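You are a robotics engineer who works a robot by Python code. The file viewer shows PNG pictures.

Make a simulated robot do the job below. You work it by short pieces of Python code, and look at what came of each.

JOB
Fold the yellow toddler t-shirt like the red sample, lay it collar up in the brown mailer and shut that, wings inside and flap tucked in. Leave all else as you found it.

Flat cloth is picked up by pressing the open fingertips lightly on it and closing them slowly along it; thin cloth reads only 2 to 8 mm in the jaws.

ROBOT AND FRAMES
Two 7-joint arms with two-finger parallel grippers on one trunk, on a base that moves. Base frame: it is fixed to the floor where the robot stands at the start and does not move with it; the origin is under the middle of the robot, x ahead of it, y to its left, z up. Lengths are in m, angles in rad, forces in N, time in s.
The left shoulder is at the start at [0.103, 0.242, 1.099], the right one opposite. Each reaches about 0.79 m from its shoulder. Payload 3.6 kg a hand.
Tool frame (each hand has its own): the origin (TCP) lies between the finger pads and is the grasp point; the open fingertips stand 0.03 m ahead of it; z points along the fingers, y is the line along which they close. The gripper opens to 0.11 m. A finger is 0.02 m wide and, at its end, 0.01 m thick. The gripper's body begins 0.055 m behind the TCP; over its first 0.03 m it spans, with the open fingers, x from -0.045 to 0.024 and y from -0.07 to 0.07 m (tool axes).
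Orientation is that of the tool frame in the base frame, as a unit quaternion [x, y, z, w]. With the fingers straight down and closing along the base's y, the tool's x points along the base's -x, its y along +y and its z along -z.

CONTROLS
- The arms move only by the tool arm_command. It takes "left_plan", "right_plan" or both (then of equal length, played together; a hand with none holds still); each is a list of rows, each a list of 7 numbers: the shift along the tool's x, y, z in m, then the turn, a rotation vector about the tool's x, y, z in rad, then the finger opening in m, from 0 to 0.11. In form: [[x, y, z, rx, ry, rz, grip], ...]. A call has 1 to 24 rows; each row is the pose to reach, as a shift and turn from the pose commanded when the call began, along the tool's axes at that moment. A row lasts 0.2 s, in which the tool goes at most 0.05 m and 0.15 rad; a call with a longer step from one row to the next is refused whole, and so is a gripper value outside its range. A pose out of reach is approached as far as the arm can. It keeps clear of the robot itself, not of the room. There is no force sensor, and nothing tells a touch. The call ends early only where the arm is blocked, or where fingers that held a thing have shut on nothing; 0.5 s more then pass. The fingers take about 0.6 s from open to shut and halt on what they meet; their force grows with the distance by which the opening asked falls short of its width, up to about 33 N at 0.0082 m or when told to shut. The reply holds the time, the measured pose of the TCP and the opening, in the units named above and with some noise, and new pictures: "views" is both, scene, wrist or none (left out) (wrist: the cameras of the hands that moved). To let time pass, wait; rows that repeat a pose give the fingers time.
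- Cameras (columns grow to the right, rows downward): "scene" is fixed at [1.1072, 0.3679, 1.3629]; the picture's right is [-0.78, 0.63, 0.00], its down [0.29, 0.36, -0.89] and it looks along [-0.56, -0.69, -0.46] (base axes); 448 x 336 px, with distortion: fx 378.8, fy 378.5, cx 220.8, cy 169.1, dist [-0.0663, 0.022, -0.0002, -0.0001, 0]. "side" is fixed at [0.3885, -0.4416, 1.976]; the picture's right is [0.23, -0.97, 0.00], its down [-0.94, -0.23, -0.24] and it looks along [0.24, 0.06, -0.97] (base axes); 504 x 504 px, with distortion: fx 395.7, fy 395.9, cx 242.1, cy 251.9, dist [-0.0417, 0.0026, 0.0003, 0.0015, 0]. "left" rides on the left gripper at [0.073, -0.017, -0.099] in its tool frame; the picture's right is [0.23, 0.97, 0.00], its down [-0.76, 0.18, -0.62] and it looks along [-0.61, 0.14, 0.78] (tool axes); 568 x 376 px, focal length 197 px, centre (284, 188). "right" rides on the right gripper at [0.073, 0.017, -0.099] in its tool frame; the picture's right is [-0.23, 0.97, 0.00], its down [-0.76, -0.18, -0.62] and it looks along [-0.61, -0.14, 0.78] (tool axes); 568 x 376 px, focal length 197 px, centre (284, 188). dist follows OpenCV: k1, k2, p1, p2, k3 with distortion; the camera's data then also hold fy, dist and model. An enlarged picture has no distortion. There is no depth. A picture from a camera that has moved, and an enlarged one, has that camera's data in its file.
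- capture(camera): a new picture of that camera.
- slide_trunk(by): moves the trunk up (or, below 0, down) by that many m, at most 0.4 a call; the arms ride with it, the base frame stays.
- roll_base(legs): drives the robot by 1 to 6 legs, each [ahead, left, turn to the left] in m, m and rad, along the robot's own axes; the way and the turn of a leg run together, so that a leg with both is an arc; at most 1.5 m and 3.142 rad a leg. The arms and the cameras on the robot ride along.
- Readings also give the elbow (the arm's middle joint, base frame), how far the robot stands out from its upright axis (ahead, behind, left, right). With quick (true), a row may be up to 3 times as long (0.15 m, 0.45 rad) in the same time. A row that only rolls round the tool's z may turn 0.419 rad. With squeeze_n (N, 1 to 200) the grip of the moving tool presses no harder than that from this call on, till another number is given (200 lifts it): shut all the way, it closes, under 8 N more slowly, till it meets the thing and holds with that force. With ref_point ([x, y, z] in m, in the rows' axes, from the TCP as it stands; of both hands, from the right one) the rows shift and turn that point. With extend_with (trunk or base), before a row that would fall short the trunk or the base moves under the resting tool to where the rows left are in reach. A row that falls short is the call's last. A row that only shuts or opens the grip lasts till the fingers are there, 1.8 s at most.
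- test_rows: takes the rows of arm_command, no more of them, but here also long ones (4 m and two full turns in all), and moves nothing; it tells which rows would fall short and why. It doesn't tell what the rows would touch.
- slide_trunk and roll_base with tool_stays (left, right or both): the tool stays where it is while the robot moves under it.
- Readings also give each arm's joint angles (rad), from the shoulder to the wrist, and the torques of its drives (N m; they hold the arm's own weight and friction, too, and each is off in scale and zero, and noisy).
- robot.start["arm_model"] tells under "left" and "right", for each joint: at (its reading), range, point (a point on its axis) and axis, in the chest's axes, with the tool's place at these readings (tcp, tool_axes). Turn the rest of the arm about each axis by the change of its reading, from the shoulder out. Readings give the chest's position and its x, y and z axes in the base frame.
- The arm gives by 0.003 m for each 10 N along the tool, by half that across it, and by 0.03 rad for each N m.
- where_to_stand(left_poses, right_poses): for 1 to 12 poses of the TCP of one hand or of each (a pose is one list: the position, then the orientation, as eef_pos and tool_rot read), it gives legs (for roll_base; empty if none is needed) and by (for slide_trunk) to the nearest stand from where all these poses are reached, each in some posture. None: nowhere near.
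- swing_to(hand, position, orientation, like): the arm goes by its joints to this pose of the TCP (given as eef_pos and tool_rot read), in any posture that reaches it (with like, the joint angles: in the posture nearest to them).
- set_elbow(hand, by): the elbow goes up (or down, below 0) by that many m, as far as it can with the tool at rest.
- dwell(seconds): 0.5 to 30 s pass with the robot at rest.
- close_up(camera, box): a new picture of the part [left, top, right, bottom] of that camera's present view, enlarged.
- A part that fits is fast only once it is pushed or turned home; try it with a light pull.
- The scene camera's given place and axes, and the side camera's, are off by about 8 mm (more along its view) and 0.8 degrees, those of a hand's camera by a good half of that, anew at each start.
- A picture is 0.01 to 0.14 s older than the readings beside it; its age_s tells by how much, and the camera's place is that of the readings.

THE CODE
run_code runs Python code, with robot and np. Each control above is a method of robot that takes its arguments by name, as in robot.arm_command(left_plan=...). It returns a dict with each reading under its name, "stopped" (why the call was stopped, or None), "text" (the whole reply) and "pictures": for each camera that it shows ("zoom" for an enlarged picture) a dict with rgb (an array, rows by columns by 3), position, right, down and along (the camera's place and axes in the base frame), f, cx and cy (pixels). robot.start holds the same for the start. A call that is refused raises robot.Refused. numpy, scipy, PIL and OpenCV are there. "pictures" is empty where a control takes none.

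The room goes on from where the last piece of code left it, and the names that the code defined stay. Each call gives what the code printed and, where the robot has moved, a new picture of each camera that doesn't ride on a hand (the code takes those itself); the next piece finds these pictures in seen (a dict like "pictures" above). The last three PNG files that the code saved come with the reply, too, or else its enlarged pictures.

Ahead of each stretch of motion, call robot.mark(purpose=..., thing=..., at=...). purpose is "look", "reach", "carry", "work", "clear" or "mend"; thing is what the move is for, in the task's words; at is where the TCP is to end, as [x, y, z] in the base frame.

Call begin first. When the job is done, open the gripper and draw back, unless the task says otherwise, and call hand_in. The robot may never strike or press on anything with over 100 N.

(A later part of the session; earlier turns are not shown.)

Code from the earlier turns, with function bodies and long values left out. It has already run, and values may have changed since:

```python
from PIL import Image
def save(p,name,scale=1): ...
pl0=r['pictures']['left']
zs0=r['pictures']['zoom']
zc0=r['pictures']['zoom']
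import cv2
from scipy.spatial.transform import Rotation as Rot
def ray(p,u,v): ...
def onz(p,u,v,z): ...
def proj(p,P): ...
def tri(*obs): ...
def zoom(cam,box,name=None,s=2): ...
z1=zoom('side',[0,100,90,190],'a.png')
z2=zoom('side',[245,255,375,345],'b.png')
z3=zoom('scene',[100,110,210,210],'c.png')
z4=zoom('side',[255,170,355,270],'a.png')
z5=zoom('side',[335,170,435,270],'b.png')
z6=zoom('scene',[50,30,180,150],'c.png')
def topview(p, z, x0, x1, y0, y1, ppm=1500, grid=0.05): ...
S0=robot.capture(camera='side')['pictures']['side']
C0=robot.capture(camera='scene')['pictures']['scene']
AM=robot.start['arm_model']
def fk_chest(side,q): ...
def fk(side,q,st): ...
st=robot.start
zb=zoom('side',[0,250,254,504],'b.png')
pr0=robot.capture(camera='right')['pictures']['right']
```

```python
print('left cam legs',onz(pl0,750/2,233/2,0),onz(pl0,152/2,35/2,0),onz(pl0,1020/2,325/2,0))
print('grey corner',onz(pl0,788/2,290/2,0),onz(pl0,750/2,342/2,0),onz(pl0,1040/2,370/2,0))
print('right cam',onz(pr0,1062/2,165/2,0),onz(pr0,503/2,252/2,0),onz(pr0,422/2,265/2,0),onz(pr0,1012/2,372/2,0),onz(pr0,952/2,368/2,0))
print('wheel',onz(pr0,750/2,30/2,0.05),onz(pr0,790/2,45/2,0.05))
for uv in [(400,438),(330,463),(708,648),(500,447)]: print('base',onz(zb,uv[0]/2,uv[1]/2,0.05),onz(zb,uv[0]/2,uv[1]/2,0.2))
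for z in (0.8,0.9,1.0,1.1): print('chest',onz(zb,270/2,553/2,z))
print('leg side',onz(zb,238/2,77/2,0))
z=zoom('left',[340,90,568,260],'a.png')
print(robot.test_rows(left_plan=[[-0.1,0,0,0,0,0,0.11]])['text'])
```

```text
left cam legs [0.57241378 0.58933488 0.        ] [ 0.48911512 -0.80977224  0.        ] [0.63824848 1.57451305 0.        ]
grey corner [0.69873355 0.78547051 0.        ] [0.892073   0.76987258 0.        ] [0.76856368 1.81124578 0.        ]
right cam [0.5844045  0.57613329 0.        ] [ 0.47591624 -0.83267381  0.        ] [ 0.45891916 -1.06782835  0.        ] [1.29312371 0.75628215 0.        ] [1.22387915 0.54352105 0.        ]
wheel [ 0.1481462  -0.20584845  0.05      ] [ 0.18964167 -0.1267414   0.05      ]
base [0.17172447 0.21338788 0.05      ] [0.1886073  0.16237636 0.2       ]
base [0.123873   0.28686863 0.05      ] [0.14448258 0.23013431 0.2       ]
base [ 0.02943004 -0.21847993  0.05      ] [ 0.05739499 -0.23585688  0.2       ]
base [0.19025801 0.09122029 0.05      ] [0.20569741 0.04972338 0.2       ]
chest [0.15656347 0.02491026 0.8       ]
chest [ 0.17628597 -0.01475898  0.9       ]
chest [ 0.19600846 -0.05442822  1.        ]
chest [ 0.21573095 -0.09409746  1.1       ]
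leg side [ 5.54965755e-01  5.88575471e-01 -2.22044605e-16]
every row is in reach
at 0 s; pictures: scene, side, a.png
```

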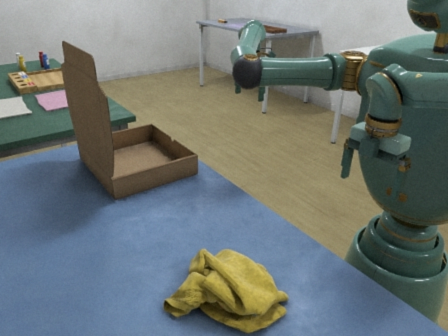

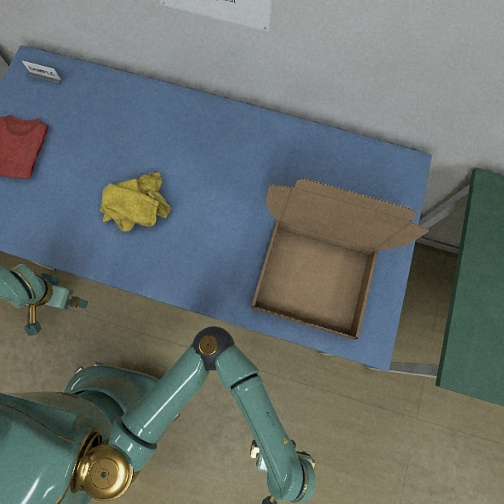

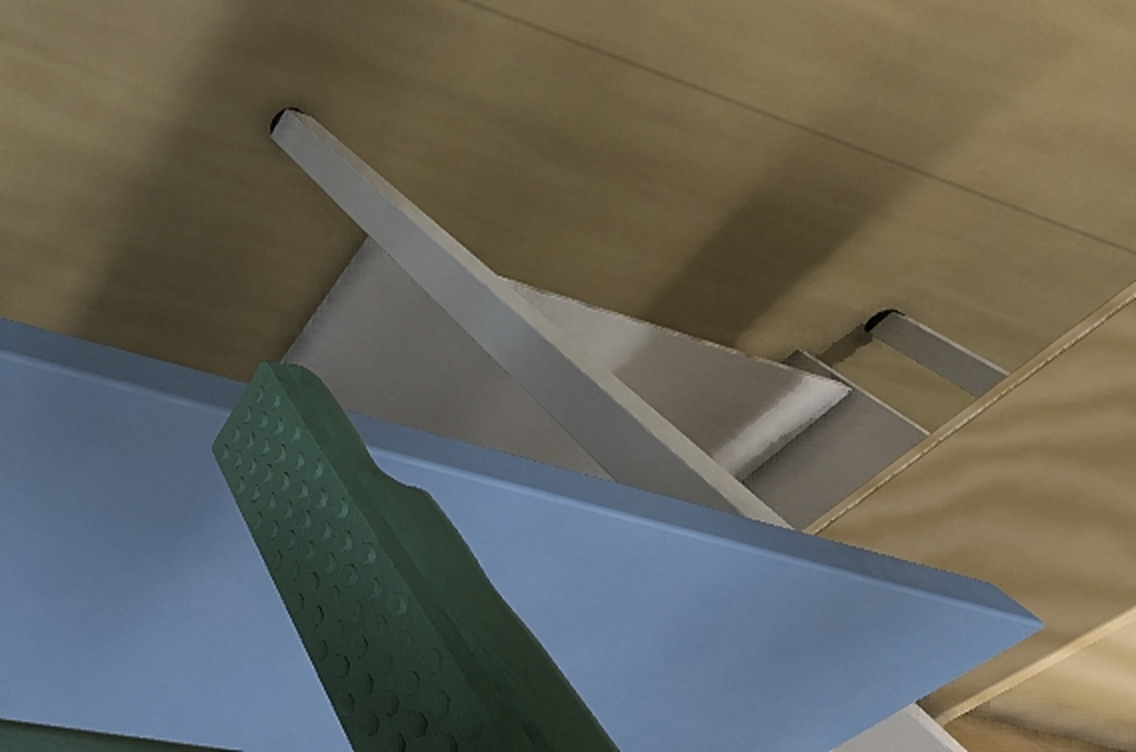

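```python
from scipy.spatial.transform import Slerp
from scipy.interpolate import PchipInterpolator
LOG=[]
def meas(r,h): return np.array(r[h+'_eef_pos'],float),Rot.from_quat(r[h+'_tool_rot']).as_matrix()
def show(r):
    print('t',r.get('t'),'stopped',r.get('stopped'))
    for h in('left','right'):
        if h+'_eef_pos' in r: print(h,r[h+'_eef_pos'],r[h+'_tool_rot'],'open',r[h+'_opening'],'q',r[h+'_joint angles'],'elb',r[h+'_elbow'])
robot.mark(purpose='reach',thing='yellow toddler t-shirt',at=[0.65,0.0,0.97])
r=robot.roll_base(legs=[[0.24,-0.02,-0.06]]); print(r['text']); last=r
r=robot.capture(camera='left'); pl1=r['pictures']['left']; print(r['text']); save(pl1,'a.png',2)
pr1=robot.capture(camera='right')['pictures']['right']; save(pr1,'b.png',2)
```

```text
t: 3.9
left_eef_pos: [0.6507, -0.0112, 0.9705]
left_tool_rot: [0.026, 1.0, 0.003, -0.001]
left_opening: 0.11
left_joint angles: [2.208, 0.347, -1.78, 2.002, 2.382, -1.634, 2.073]
left_joint torques: [12.33, 0.58, 7.0, -2.49, 0.11, 0.09, 0.08]
left_elbow: [0.641, 0.2729, 1.212]
right_eef_pos: [0.3916, -0.6237, 0.9734]
right_tool_rot: [0.028, 1.0, 0.004, 0.002]
right_opening: 0.11
right_joint angles: [1.803, 0.387, 1.353, 2.047, 0.679, 2.22, -0.093]
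right_joint torques: [8.02, -0.26, -6.68, -0.44, -0.09, -0.03, -0.03]
right_elbow: [0.599, -0.4331, 1.1048]
trunk travel left (down, up): [-0.217, 0.546]
robot x, y, heading: [0.2418, -0.0237, -0.059]
stands out: [0.47, 0.28, 0.38, 0.66]
chest position: [0.3239, -0.0312, 1.1034]
chest axes: [[0.971, -0.0546, -0.2329], [0.0562, 0.9984, 0.0001], [0.2326, -0.0132, 0.9725]]
taken
at 4 s; pictures: scene, side, a.png, b.png
```

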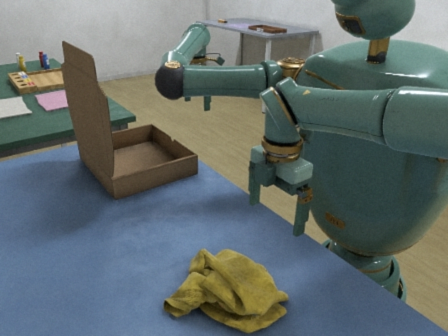

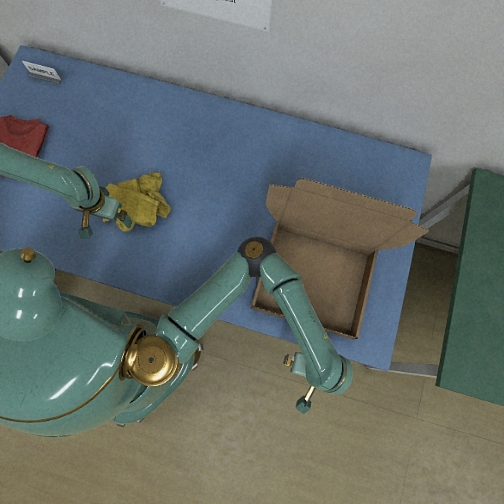

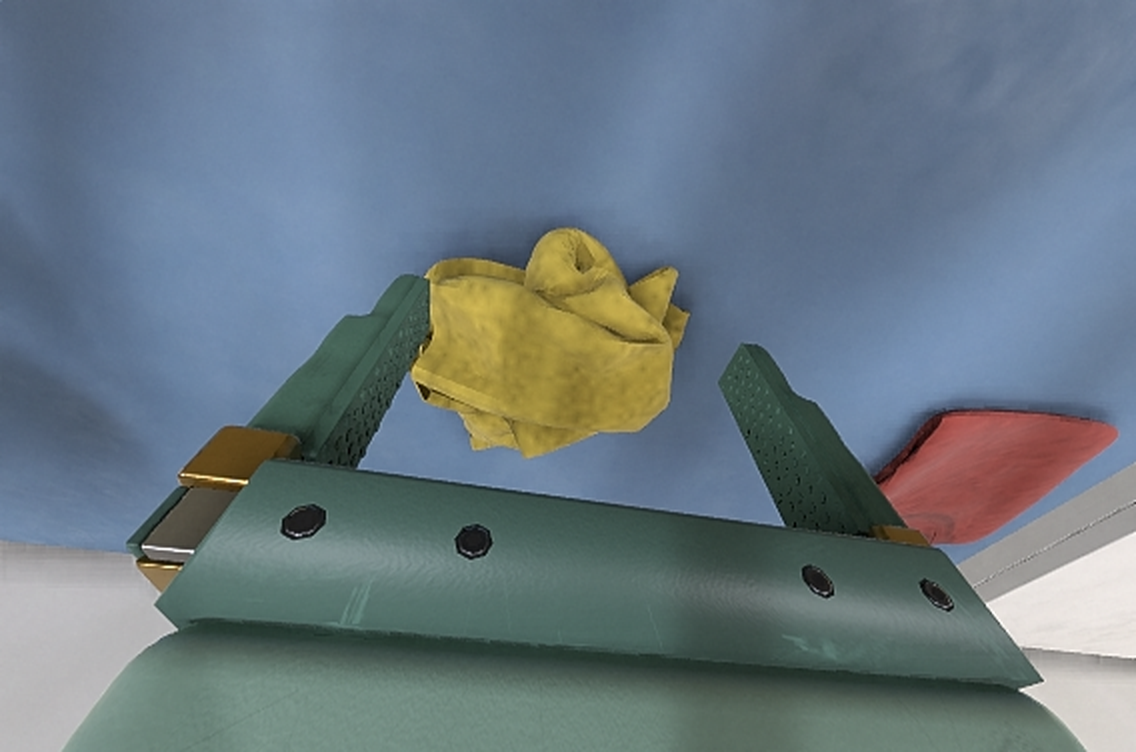

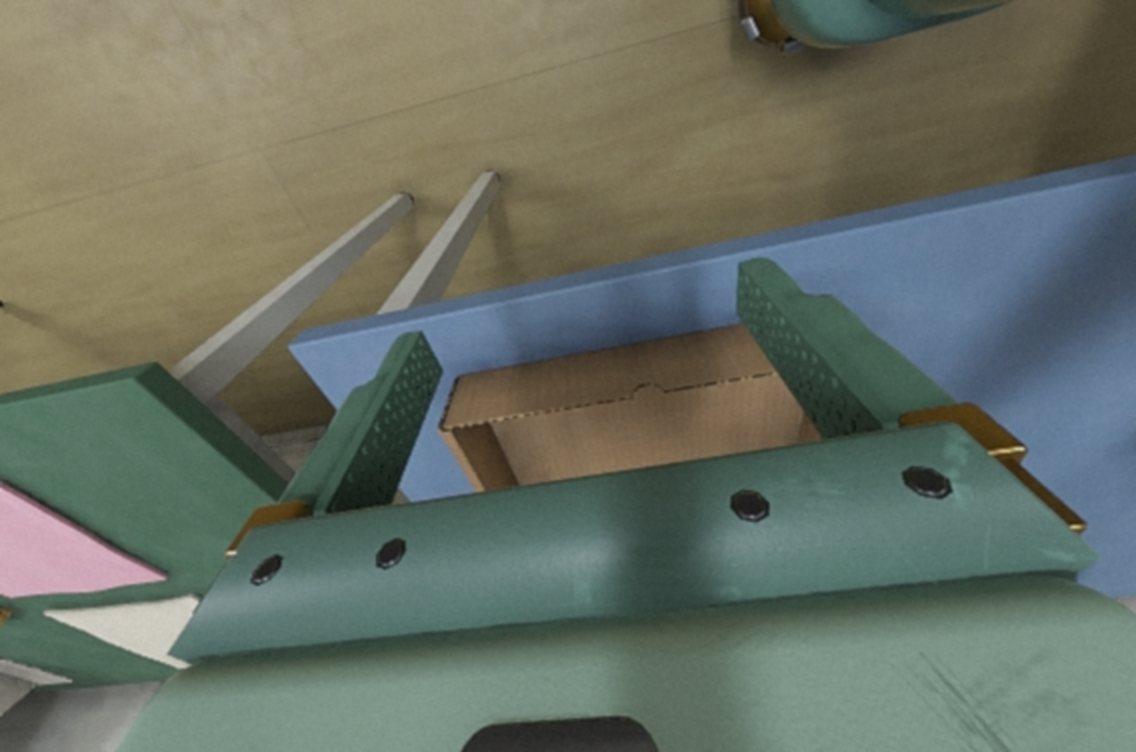

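```python
zl1=zoom('left',[195,105,355,240],'a.png')
zc1=zoom('scene',[235,150,335,245],'b.png')
zs1=zoom('side',[70,165,155,250],'c.png')
print(zl1['rgb'].shape,zc1['rgb'].shape)
P,R=meas(last,'left')
for sy in(1,-1):
    for sx in (1,-1):
        X=P+R@np.array([0.01*sx,0.06*sy,0.03]); print(sx,sy,X.round(3),(proj(zc1,X)*2).round(),(proj(zs1,X)*2).round(),(proj(pl1,P+R@np.array([0.01*sx,0.055*sy,0.03]))*2).round())
```

```text
(376, 568, 3) (333, 448, 3)
1 1 [0.644 0.049 0.941] [617. 625.] [267. 607.] [713. 325.]
-1 1 [0.664 0.048 0.941] [563. 654.] [298. 531.] [691. 366.]
1 -1 [ 0.638 -0.07   0.94 ] [302. 417.] [741. 745.] [415. 262.]
-1 -1 [ 0.658 -0.071  0.94 ] [249. 440.] [771. 668.] [416. 313.]
at 4 s; pictures: a.png, b.png, c.png
```

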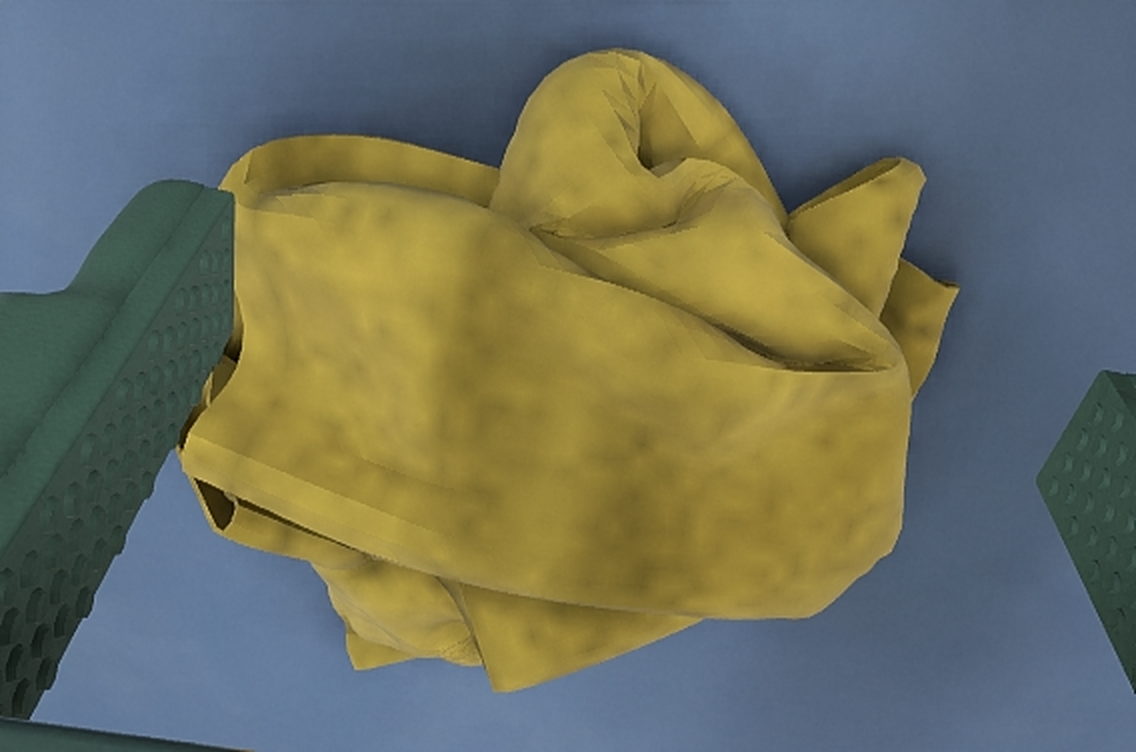

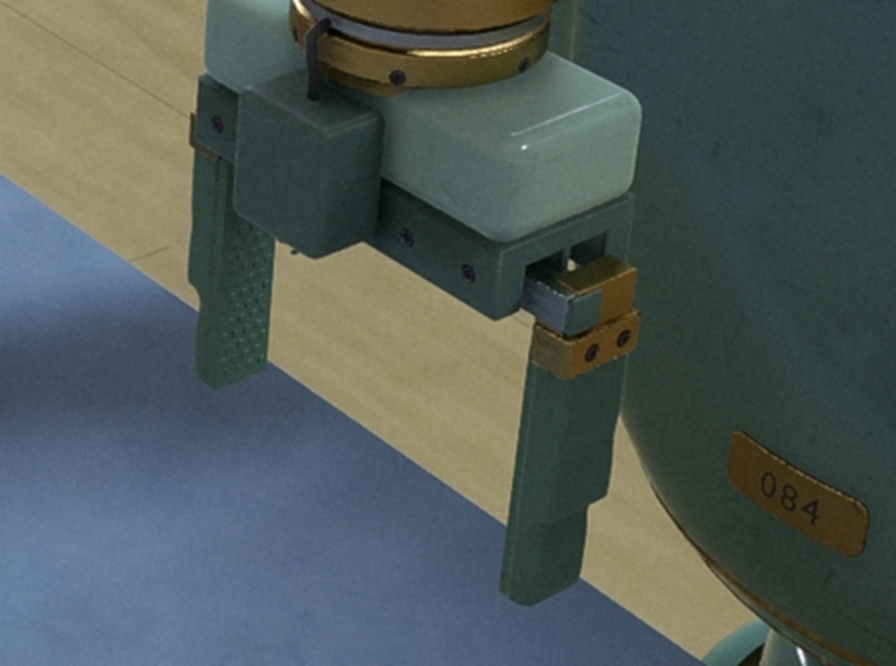

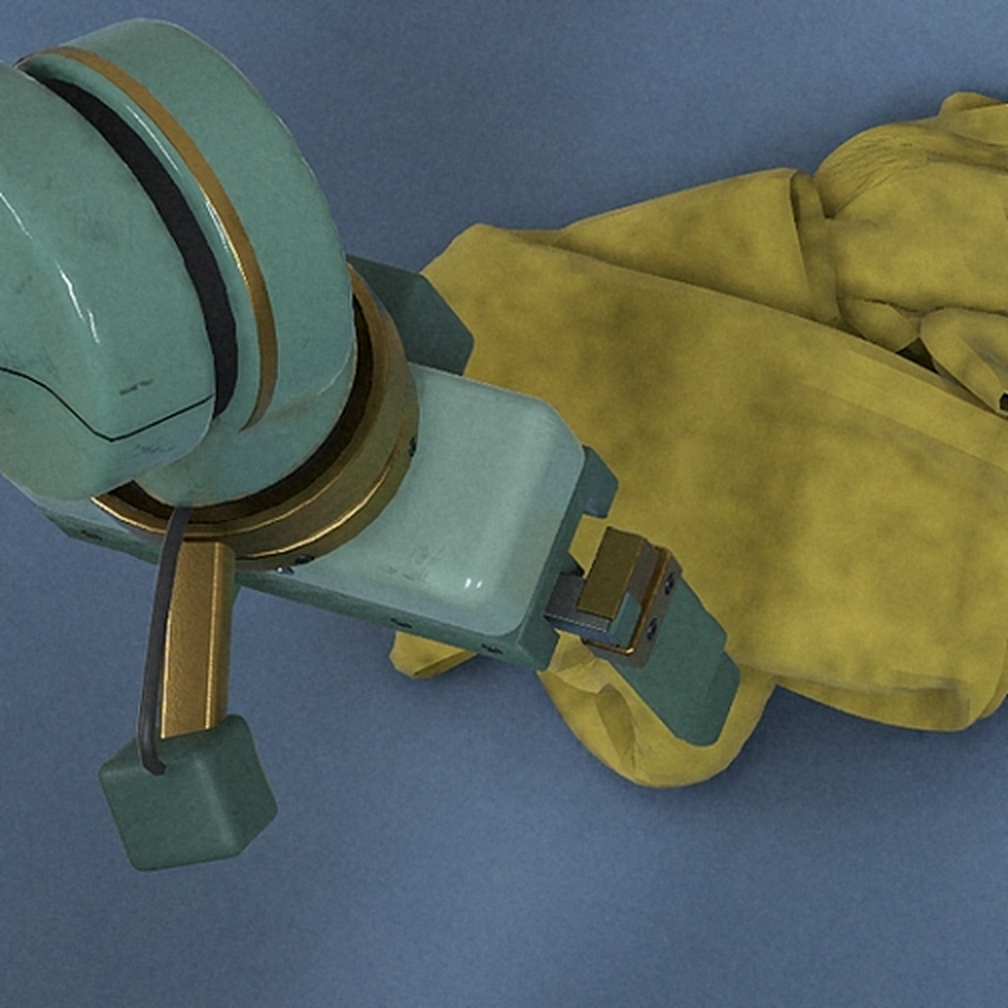

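```python
zr1=zoom('right',[130,115,410,260],'a.png')
zs2=zoom('side',[340,300,424,384],'b.png')
zl2=zoom('left',[420,180,568,290],'c.png')
```

```text
at 4 s; pictures: a.png, b.png, c.png
```

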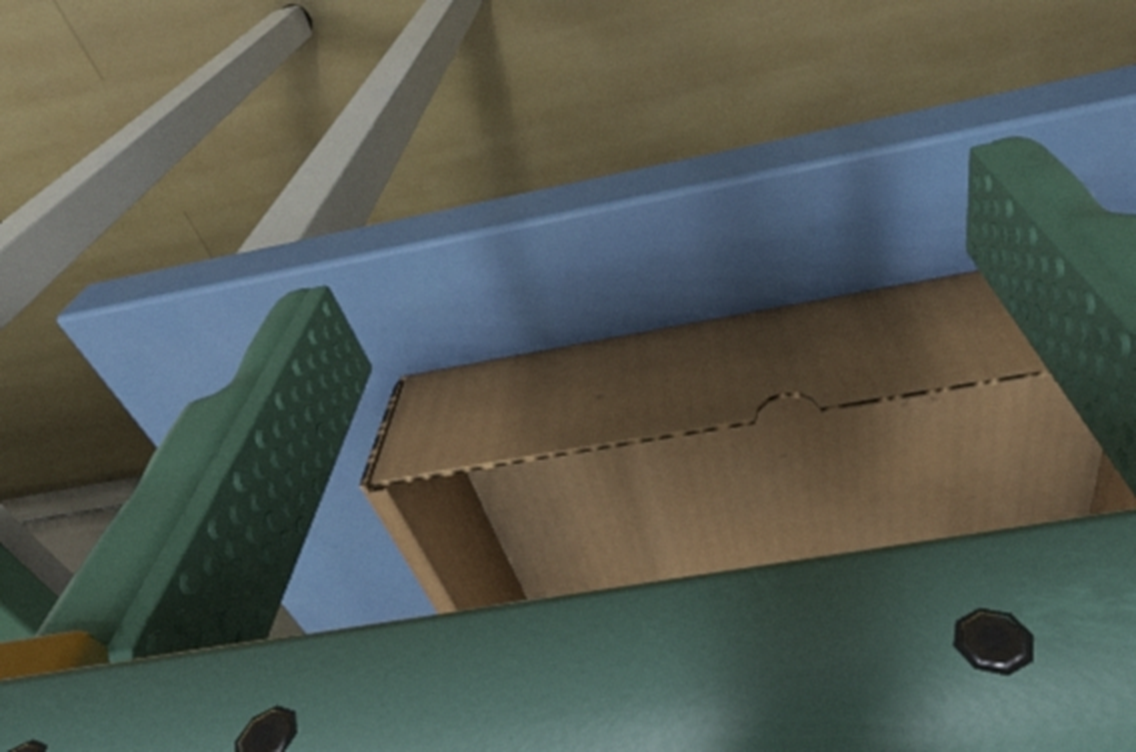

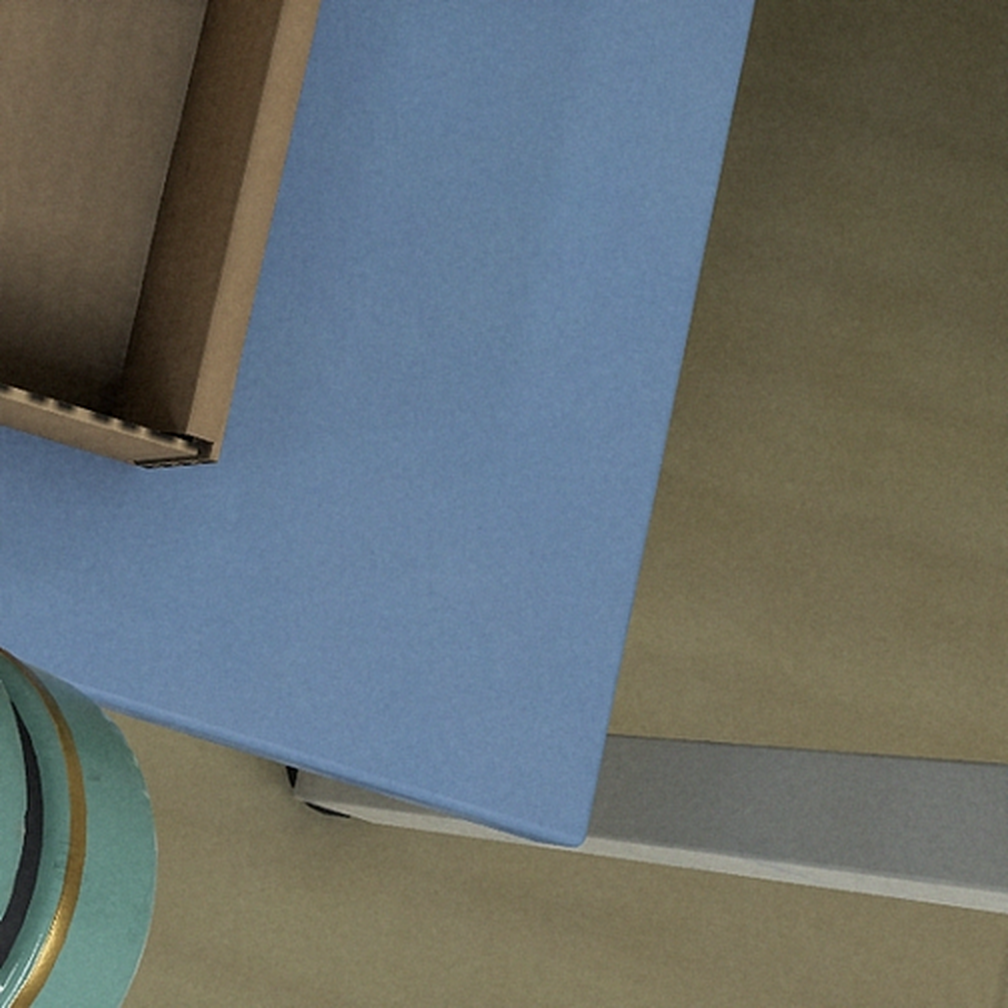

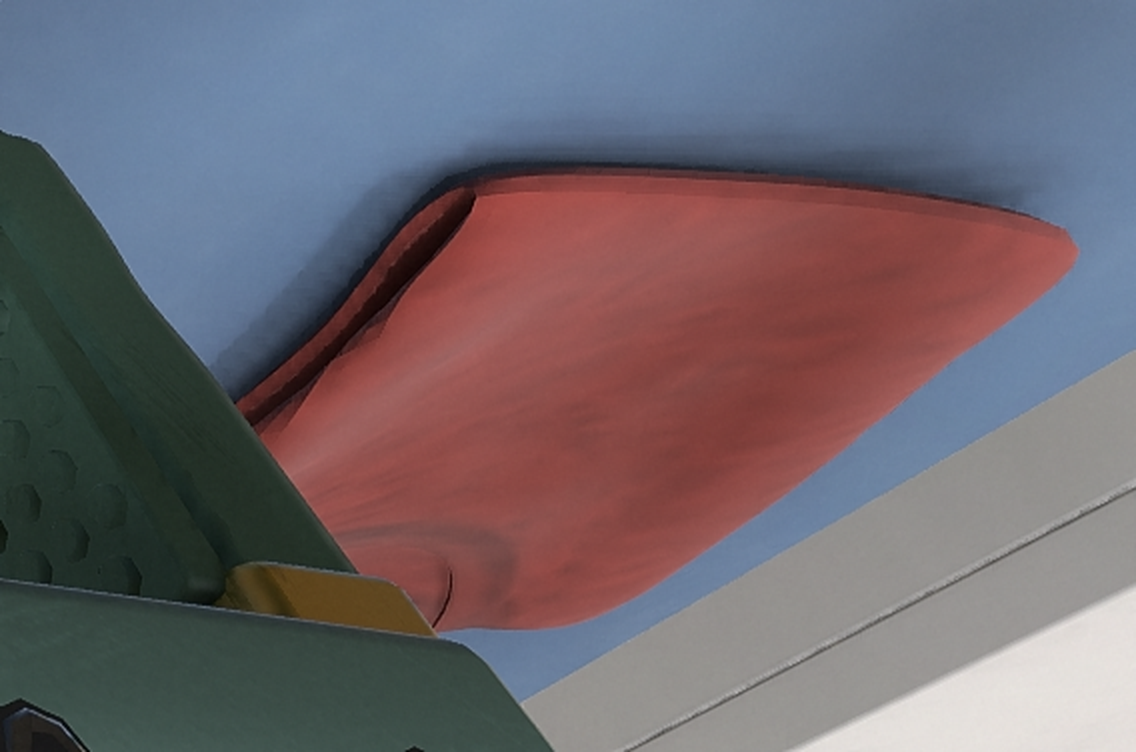

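```python
from scipy.optimize import least_squares
CAM={k:np.zeros(6) for k in('side','scene','left','right')}
def corr(p,cam,c=None):
    c=CAM[cam] if c is None else c
    M=np.stack([p['right'],p['down'],p['along']],1).astype(float)
    U,_,Vt=np.linalg.svd(M);M=U@Vt
    q=dict(p);q['position']=np.array(p['position'])+M@c[:3]
    M2=M@Rot.from_rotvec(c[3:]).as_matrix()
    q['right'],q['down'],q['along']=M2.T
    return q
PL,RL=meas(last,'left');PR,RR=meas(last,'right')
KN=[] # (cam,pic,u,v,X,sigma_m)
def tp(P,R,x,y,z): return P+R@np.array([x,y,z])
KN+=[('left',zl1,234,193,tp(PL,RL,.01,-.055,.03),.001),('left',zl1,1104,371,tp(PL,RL,.01,.055,.03),.001),('left',zl1,1037,480,tp(PL,RL,-.01,.055,.03),.001),('left',zl1,235,325,tp(PL,RL,-.01,-.055,.03),.002)]
KN+=[('right',zr1,328,287,tp(PR,RR,.01,-.055,.03),.001),('right',zr1,372,367,tp(PR,RR,-.01,-.055,.03),.001),('right',zr1,971,148,tp(PR,RR,.01,.055,.03),.001),('right',zr1,967,254,tp(PR,RR,-.01,.055,.03),.001)]
KN+=[('scene',zc1,217,389,tp(PL,RL,-.01,-.055,.03),.002),('scene',zc1,266,367,tp(PL,RL,.01,-.055,.03),.002),('scene',zc1,500,590,tp(PL,RL,-.01,.055,.03),.002),('scene',zc1,553,597,tp(PL,RL,0,.065,.03),.002)]
KN+=[('side',zs1,725,713,tp(PL,RL,0,-.065,.03),.002)]
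FT={ # name:(on table height or None, obs)
'A':(None,[('side',zs0,735,500),('scene',zc0,322,113),('left',zl1,180,452)]),
'B':(None,[('side',zs0,105,595),('scene',zc0,812,492),('left',zl1,958,288)]),
'D':(None,[('side',zs0,500,255),('scene',zc0,312,316),('left',zl1,495,692)]),
'E':(None,[('side',zs0,742,190),('scene',zc0,92,414),('left',zl1,355,670)]),
'FLt':(None,[('side',z2,48,560),('scene',z3,735,301)]),
'FRt':(None,[('side',z2,877,803),('scene',z3,427,92),('right',zr1,362,486)]),
'FRb':(0,[('side',zs2,145,468),('right',zr1,400,377)]),
'notch':(None,[('side',z2,462,679),('scene',z3,566,208),('right',zr1,788,396)]),
'BLt':(None,[('side',z4,216,510),('scene',z3,168,459)]),
'wL':(None,[('side',z4,147,148),('scene',z6,409,376)]),
'lL':(None,[('side',z4,376,169),('scene',z6,355,287)]),
'lR':(None,[('side',z5,771,514),('scene',z6,169,168)]),
'wR':(None,[('side',z5,946,612),('scene',z6,151,197)]),
'tNR':(0,[('side',zs2,584,846),('right',zr1,58,319)]),
'samp':(None,[('side',z1,349,853),('left',zl2,475,195)]),
'FLb':(0,[('scene',z3,734,428)]),
'BLb':(0,[('scene',z3,187,600)]),
}
def rres(p,u,v,X):
    o,d=ray(p,u/2,v/2);w=X-o;return w-d*(w@d)
def run_ba():
    names=list(FT);X0=[]
    for n in names:
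        ob=FT[n][1]
        X0.append(tri(*[(p,u/2,v/2) for c,p,u,v in ob])[0] if len(ob)>1 else onz(ob[0][1],ob[0][2]/2,ob[0][3]/2,.83))
    cams=list(CAM)
    def f(x):
        C={k:x[6*i:6*i+6] for i,k in enumerate(cams)};zt=x[24];Xs=x[25:].reshape(-1,3);res=[]
        for k in cams:
            s=(np.array([.005,.005,.009,.009,.009,.009]) if k in('side','scene') else np.array([.004,.004,.006,.006,.006,.006]))
            res+=list(C[k]/s)
        for c,p,u,v,X,s in KN: res+=list(rres(corr(p,c,C[c]),u,v,X)/s)
        for n,X in zip(names,Xs):
            for c,p,u,v in FT[n][1]: res+=list(rres(corr(p,c,C[c]),u,v,X)/(.002 if c in('left','right') else .001))
            if FT[n][0] is not None: res.append((X[2]-zt-FT[n][0])/.001)
        D=dict(zip(names,Xs))
        res+=[(D['FLt'][2]-D['FRt'][2])/.001,(D['FLt'][2]-D['BLt'][2])/.001,(D['lL'][2]-D['lR'][2])/.001]
        res+=list((D['FLt']-D['FLb'])[:2]/.002)+list((D['BLt']-D['BLb'])[:2]/.002)+list((D['FRt']-D['FRb'])[:2]/.002)
        return np.array(res)
    s=least_squares(f,np.r_[np.zeros(24),.83,np.ravel(X0)])
    for i,k in enumerate(cams): CAM[k]=s.x[6*i:6*i+6];print(k,CAM[k].round(4))
    cov=np.linalg.inv(s.jac.T@s.jac)
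    print('zt',s.x[24],np.sqrt(cov[24,24]),'cost',s.cost,len(s.fun))
    D=dict(zip(names,s.x[25:].reshape(-1,3)))
    for n in names: print(n,D[n].round(4),[round(1000*np.linalg.norm(rres(corr(p,c),u,v,D[n])),1) for c,p,u,v in FT[n][1]])
    print([round(1000*np.linalg.norm(rres(corr(p,c),u,v,X)),1) for c,p,u,v,X,s_ in KN])
    return D,s.x[24]
D,ZT=run_ba()
```

```text
side [ 0.0008 -0.0029  0.0031 -0.0037  0.0075  0.0044]
scene [ 0.005   0.0084 -0.0006 -0.01    0.0081 -0.0131]
left [-0.0072 -0.0066  0.0068  0.0014 -0.0035 -0.0012]
right [-0.0029 -0.0017  0.0071  0.0025 -0.0012 -0.0007]
zt 0.7994021446330798 0.0020691624452961513 cost 34.15960092045687 190
A [ 0.7539 -0.1047  0.8565] [np.float64(3.7), np.float64(3.3), np.float64(2.7)]
B [0.7022 0.0829 0.8049] [np.float64(0.8), np.float64(0.7), np.float64(0.6)]
D [ 0.8132 -0.0226  0.8641] [np.float64(1.8), np.float64(1.6), np.float64(1.0)]
E [ 0.8658 -0.0691  0.819 ] [np.float64(0.4), np.float64(0.2), np.float64(1.4)]
FLt [ 0.5128 -0.4469  0.8643] [np.float64(1.1), np.float64(1.0)]
FRt [ 0.4948 -0.7532  0.8644] [np.float64(0.5), np.float64(0.6), np.float64(0.7)]
FRb [ 0.4952 -0.7541  0.7996] [np.float64(0.1), np.float64(0.9)]
notch [ 0.505  -0.6018  0.8529] [np.float64(0.8), np.float64(0.9), np.float64(1.6)]
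BLt [ 0.7776 -0.4631  0.8651] [np.float64(0.6), np.float64(0.9)]
wL [ 0.7814 -0.4234  1.0974] [np.float64(0.1), np.float64(0.1)]
lL [ 0.7779 -0.4766  1.1221] [np.float64(0.4), np.float64(0.5)]
lR [ 0.7595 -0.7593  1.1219] [np.float64(0.3), np.float64(0.3)]
wR [ 0.7557 -0.8118  1.0967] [np.float64(0.4), np.float64(0.4)]
tNR [ 0.431  -0.8726  0.7993] [np.float64(0.1), np.float64(0.6)]
samp [0.7601 0.3389 0.8103] [np.float64(0.1), np.float64(0.3)]
FLb [ 0.5144 -0.4472  0.7991] [np.float64(0.5)]
BLb [ 0.7776 -0.4638  0.7996] [np.float64(0.3)]
[np.float64(0.8), np.float64(0.6), np.float64(0.8), np.float64(0.7), np.float64(0.7), np.float64(0.7), np.float64(0.2), np.float64(0.4), np.float64(1.4), np.float64(1.9), np.float64(0.3), np.float64(0.8), np.float64(1.2)]
at 4 s; pictures: none, as the robot has not moved
```

```python
ZT=0.80
def cap(cam,name=None,s=2):
    p=robot.capture(camera=cam)['pictures'][cam]; q=corr(p,cam); q['raw']=p
    if name: save(p,name,s)
    return q
def zoomc(cam,box,name=None,s=2):
    p=zoom(cam,box,name,s); q=corr(p,cam); q['raw']=p; return q
def zoomat(cam,X,half,name=None,s=2):
    p=cap(cam); u,v=proj(p,X); H,W=p['rgb'].shape[:2]
    d=np.linalg.norm(np.array(X)-p['position']); h=max(half*p['f']/d,H/12+1); w=h*W/H
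    w=min(w,W/2);h=min(h,H/2)
    u=np.clip(u,w,W-w);v=np.clip(v,h,H-h)
    return zoomc(cam,[u-w,v-h,u+w,v+h],name,s)
def T2(*obs): return tri(*[(p,u/2,v/2) for p,u,v in obs])
def Z2(p,u,v,z=None): return onz(p,u/2,v/2,ZT if z is None else z).round(4)
A=D['A']
ya=zoomat('side',A,.05,'a.png');yb=zoomat('scene',A,.05,'b.png');yc=zoomat('left',A,.04,'c.png')
```

```text
at 4 s; pictures: a.png, b.png, c.png
```

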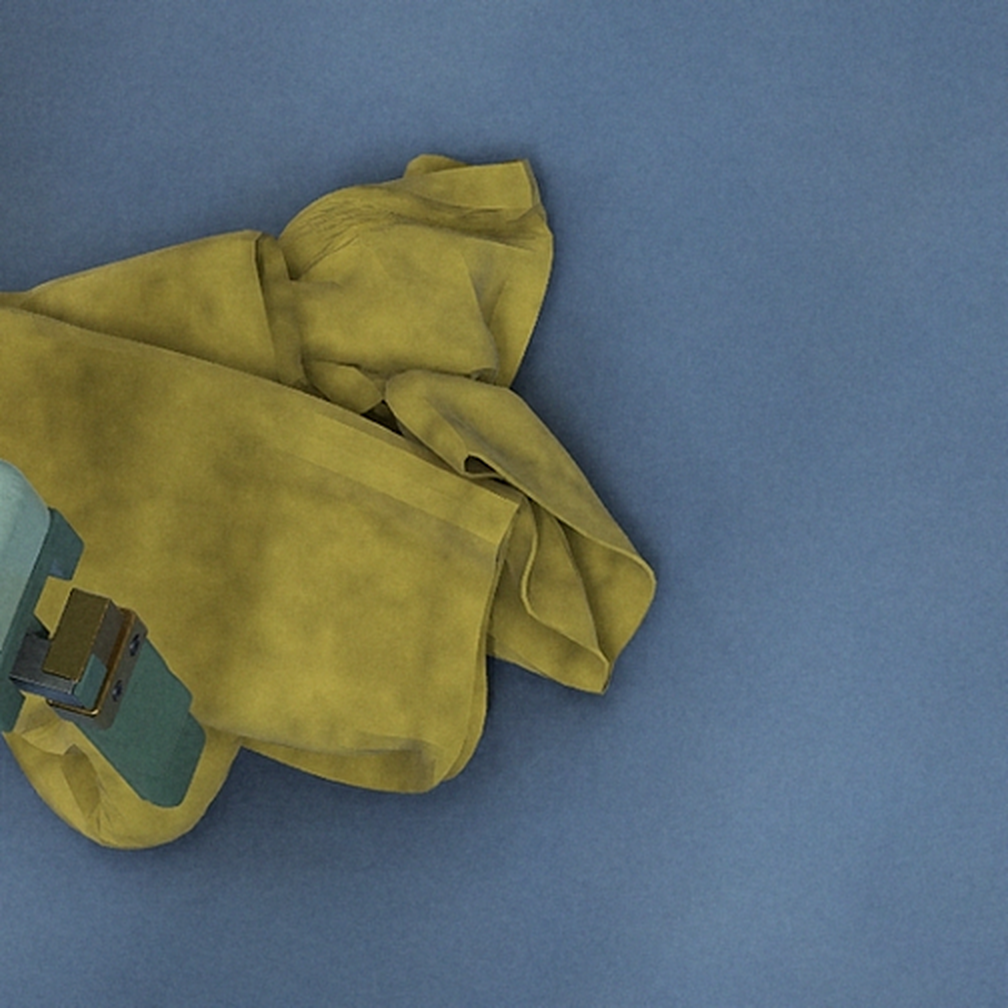

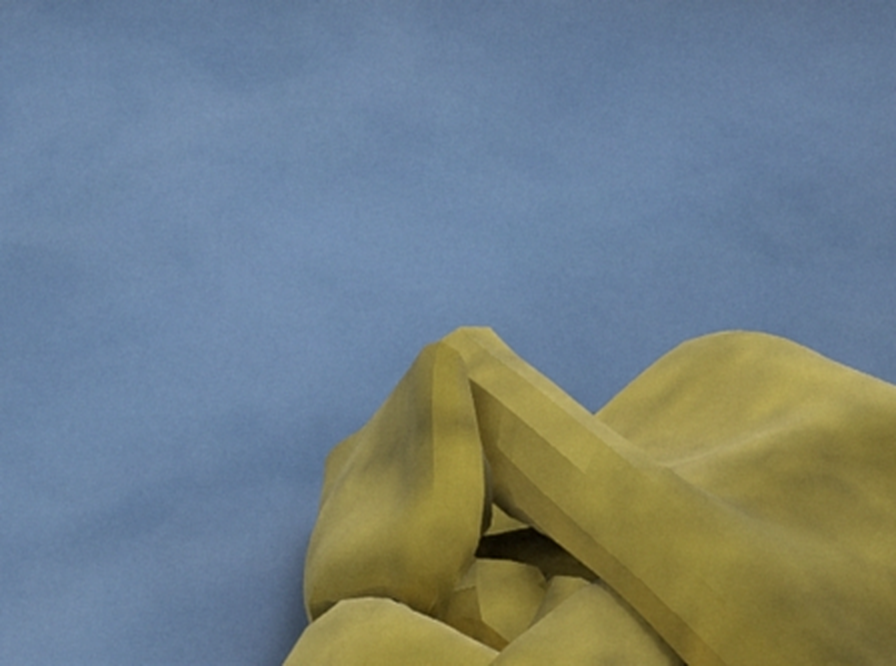

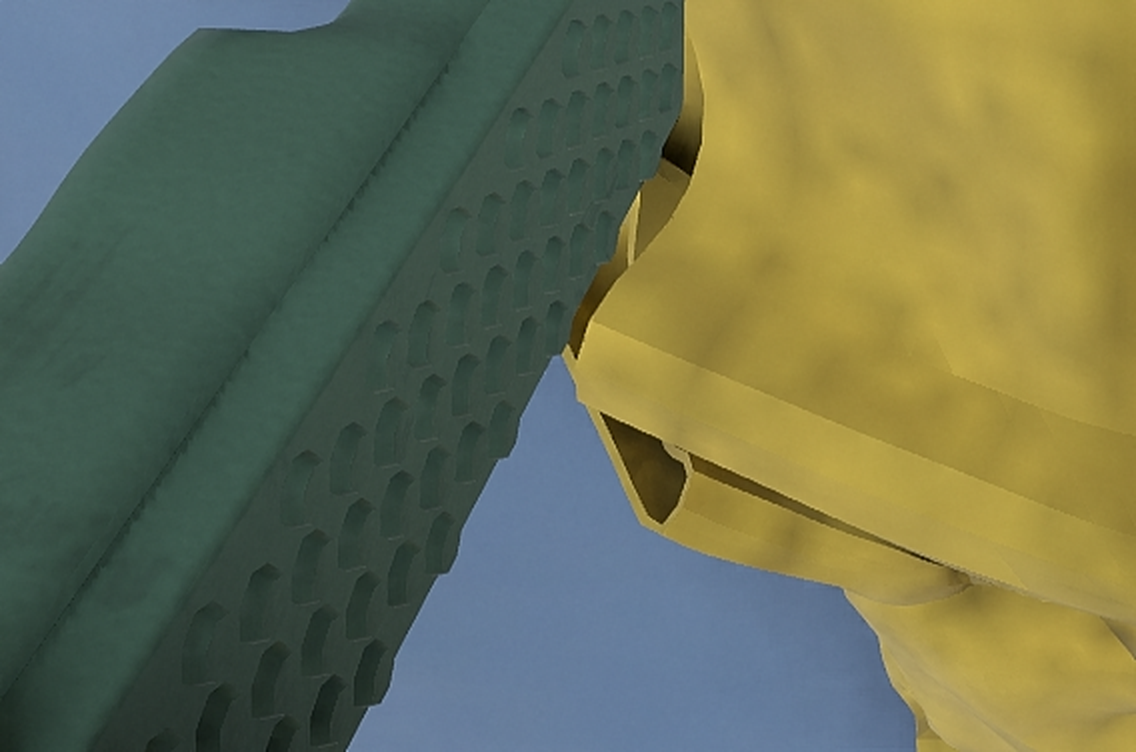

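```python
print('corner',T2((ya,517,503),(yc,579,401)), T2((ya,517,503),(yc,579,401),(yb,462,328)))
print('corner2',T2((ya,501,540),(yc,592,319)),T2((ya,501,540),(yc,592,319),(yb,490,329)))
print('fold behind',T2((ya,463,460),(yc,655,529)),T2((ya,463,460),(yc,655,529),(yb,438,343)))
c0,c1,c2=corr(zs0,'side'),corr(zc0,'scene'),corr(zl1,'left')
for uv in [(810,668),(857,572),(660,760),(617,400)]:
    print(uv,[Z2(c0,*uv,z) for z in(.8,.82,.84)])
# seam: plane from scene line, rays from side
def lineint(pa,a1,a2,pb,uv):
    o,d1=ray(pa,a1[0]/2,a1[1]/2);_,d2=ray(pa,a2[0]/2,a2[1]/2);n=np.cross(d1,d2)
    o2,d=ray(pb,uv[0]/2,uv[1]/2);return (o2+d*((o-o2)@n)/(d@n)).round(4)
for uv in[(517,503),(440,463),(350,415),(250,380)]:
    print('seam',lineint(yb,(468,378),(690,600),ya,uv))
print('sample',Z2(corr(zl2,'left'),1078,250,.812),Z2(corr(zl2,'left'),475,195,.812),Z2(corr(z1,'side'),555,305,.805),Z2(corr(z1,'side'),522,298,.815),Z2(corr(z1,'side'),430,217,.815),Z2(corr(z1,'side'),118,170,.815),Z2(corr(z1,'side'),350,868,.808))
```

```text
corner (array([ 0.7581, -0.1051,  0.8544]), [0.0001, 0.0001]) (array([ 0.7551, -0.1045,  0.8582]), [0.0024, 0.0008, 0.002])
corner2 (array([ 0.7478, -0.1034,  0.8523]), [0.0002, 0.0002]) (array([ 0.7469, -0.1037,  0.854 ]), [0.0005, 0.0008, 0.0006])
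fold behind (array([ 0.7615, -0.0927,  0.8699]), [0.0005, 0.0005]) (array([ 0.7639, -0.0932,  0.8674]), [0.0021, 0.0005, 0.0019])
(810, 668) [array([ 0.7294, -0.1261,  0.8   ]), array([ 0.7236, -0.1315,  0.82  ]), array([ 0.7179, -0.1368,  0.84  ])]
(857, 572) [array([ 0.7619, -0.1315,  0.8   ]), array([ 0.7556, -0.1368,  0.82  ]), array([ 0.7493, -0.1421,  0.84  ])]
(660, 760) [array([ 0.6914, -0.0906,  0.8   ]), array([ 0.6863, -0.0966,  0.82  ]), array([ 0.6812, -0.1026,  0.84  ])]
(617, 400) [array([ 0.7984, -0.0457,  0.8   ]), array([ 0.7915, -0.0524,  0.82  ]), array([ 0.7846, -0.0592,  0.84  ])]
seam [ 0.7577 -0.1054  0.8553]
seam [ 0.7621 -0.0845  0.8602]
seam [ 0.7675 -0.0601  0.8662]
seam [ 0.7702 -0.0329  0.8678]
sample [0.7494 0.5114 0.812 ] [0.7591 0.3363 0.812 ] [0.95   0.3459 0.805 ] [0.9452 0.3499 0.815 ] [0.9651 0.3872 0.815 ] [0.9583 0.4867 0.815 ] [0.7563 0.3385 0.808 ]
at 4 s; pictures: none, as the robot has not moved
```

```python
HD=-0.059
def Rz(a): return Rot.from_euler('z',a).as_matrix()
def Rx(a): return Rot.from_euler('x',a).as_matrix()
def Ry(a): return Rot.from_euler('y',a).as_matrix()
R0=np.diag([-1.,1,-1])
def ori(yaw=0,fwd=0,left=0):
    # degrees, in the table's axes; fwd/left: the fingers point that much ahead / to the left
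    v=np.radians([left,-fwd,0.]); return Rz(HD)@Rot.from_rotvec(v).as_matrix()@Rz(np.radians(yaw))@R0
def ik(side,p,R,q0,st,pref=None,it=60):
    q=np.array(q0,float);rg=np.array(AM[side]['range'])
    for k in range(it):
        P,Rc,pts,axs=fk(side,q,st)
        e=np.r_[p-P,0.3*Rot.from_matrix(R@Rc.T).as_rotvec()]
        J=np.vstack([np.cross(axs,P-pts).T,0.3*axs.T])
        if np.linalg.norm(e)<1e-4: break
        W=np.ones(7)
        for _ in range(2):
            Jw=J*W; dq=W*(Jw.T@np.linalg.solve(Jw@Jw.T+1e-4*np.eye(6),e))
            W=np.where(((q>=rg[:,1]-.021)&(dq>0))|((q<=rg[:,0]+.021)&(dq<0)),0,W)
        dq*=min(1,.3/np.abs(dq).max()); q=np.clip(q+dq,rg[:,0]+.02,rg[:,1]-.02)
    P,Rc,pts,axs=fk(side,q,st)
    return q,np.linalg.norm(p-P)+0.3*Rot.from_matrix(R@Rc.T).magnitude(),pts[3]
def simik(side,wps,st,q=None,verbose=True):
    q=np.array(st[side+'_joint angles']) if q is None else q
    P,R,_,_=fk(side,q,st)
    for w in wps:
        p,Rt=np.array(w[0],float),w[1];rv=Rot.from_matrix(Rt@R.T).as_rotvec();me=0
        for s in np.linspace(0,1,16)[1:]:
            q,e,el=ik(side,P+(p-P)*s,Rot.from_rotvec(rv*s).as_matrix()@R,q,st);me=max(me,e)
        P,R=p,Rt
        if verbose: print(side,p.round(3),'q',q.round(2),'err %.3f'%me,'elbow',el.round(2))
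    return q
print('L yaw+');simik('left',[([.75,-.07,.88],ori(45)),([.75,-.07,.88],ori(95)),([.62,0,.95],ori(60)),([.7,.1,1.0],ori(0)),([.55,.1,.84],ori(0))],last)
print('L yaw-');simik('left',[([.75,-.07,.88],ori(-85)),([.62,0,.95],ori(-130)),([.7,.1,1.0],ori(-180)),([.55,.1,.84],ori(-180))],last)
print('R +');simik('right',[([.55,-.4,1.0],ori(55)),([.81,-.02,.88],ori(110)),([.7,-.2,1.0],ori(0)),([.55,-.2,.84],ori(0))],last)
print('R -');simik('right',[([.55,-.4,1.0],ori(-35)),([.81,-.02,.88],ori(-70)),([.7,-.2,1.0],ori(-180)),([.55,-.2,.84],ori(-180))],last)
```

```text
L yaw+
left [ 0.75 -0.07  0.88] q [ 2.04  0.08 -1.97  1.48  2.27 -1.45  2.49] err 0.000 elbow [0.66 0.19 1.16]
left [ 0.75 -0.07  0.88] q [ 2.34 -0.14 -2.41  1.48  2.68 -1.03  2.98] err 0.000 elbow [0.63 0.13 1.24]
left [0.62 0.   0.95] q [ 2.65  0.15 -2.24  2.14  2.48 -0.97  2.73] err 0.000 elbow [0.58 0.22 1.32]
left [0.7 0.1 1. ] q [ 2.5   0.61 -2.1   2.01  2.5  -1.52  1.61] err 0.000 elbow [0.58 0.35 1.26]
left [0.55 0.1  0.84] q [ 2.09  0.56 -2.18  2.49  1.74 -1.31  2.26] err 0.017 elbow [0.63 0.34 1.16]
L yaw-
left [ 0.75 -0.07  0.88] q [ 1.7   0.14 -1.53  1.48  2.1  -1.93  0.47] err 0.000 elbow [0.67 0.21 1.07]
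left [0.62 0.   0.95] q [ 1.81  0.39 -1.43  2.14  2.36 -2.08  0.19] err 0.000 elbow [0.66 0.28 1.1 ]
left [0.7 0.1 1. ] q [ 1.72  0.65 -1.17  2.01  2.63 -2.48 -0.82] err 0.000 elbow [0.63 0.36 1.09]
left [0.55 0.1  0.84] q [ 1.07  0.65 -1.17  2.49  2.2  -2.57 -0.46] err 0.017 elbow [0.57 0.37 0.93]
R +
right [ 0.55 -0.4   1.  ] q [ 1.62 -0.38  1.01  2.38  0.04  2.84 -1.1 ] err 0.040 elbow [ 0.63 -0.2   1.06]
right [ 0.81 -0.02  0.88] q [ 1.23 -0.32 -0.54  1.08  2.19  2.84  0.66] err 0.397 elbow [ 0.59 -0.18  0.96]
right [ 0.7 -0.2  1. ] q [ 1.21  0.44 -0.77  1.98  2.84  2.84  2.94] err 0.153 elbow [ 0.57 -0.4   0.95]
right [ 0.55 -0.2   0.84] q [ 0.56  0.65 -0.65  2.49  2.75  2.84  2.98] err 0.149 elbow [ 0.42 -0.45  0.86]
R -
right [ 0.55 -0.4   1.  ] q [ 1.62 -0.38  1.01  2.38  0.04  2.84  0.47] err 0.040 elbow [ 0.63 -0.2   1.06]
right [ 0.81 -0.02  0.88] q [ 1.02 -0.38 -0.06  1.31  1.65  2.84  2.98] err 0.383 elbow [ 0.56 -0.17  0.91]
right [ 0.7 -0.2  1. ] q [ 1.86 -0.38  1.34  2.23  0.1   2.84  2.98] err 0.390 elbow [ 0.63 -0.2   1.12]
right [ 0.55 -0.2   0.84] q [ 1.47 -0.38  1.64  2.49  0.53  2.84  2.98] err 0.351 elbow [ 0.62 -0.2   1.  ]
at 4 s; pictures: none, as the robot has not moved
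```

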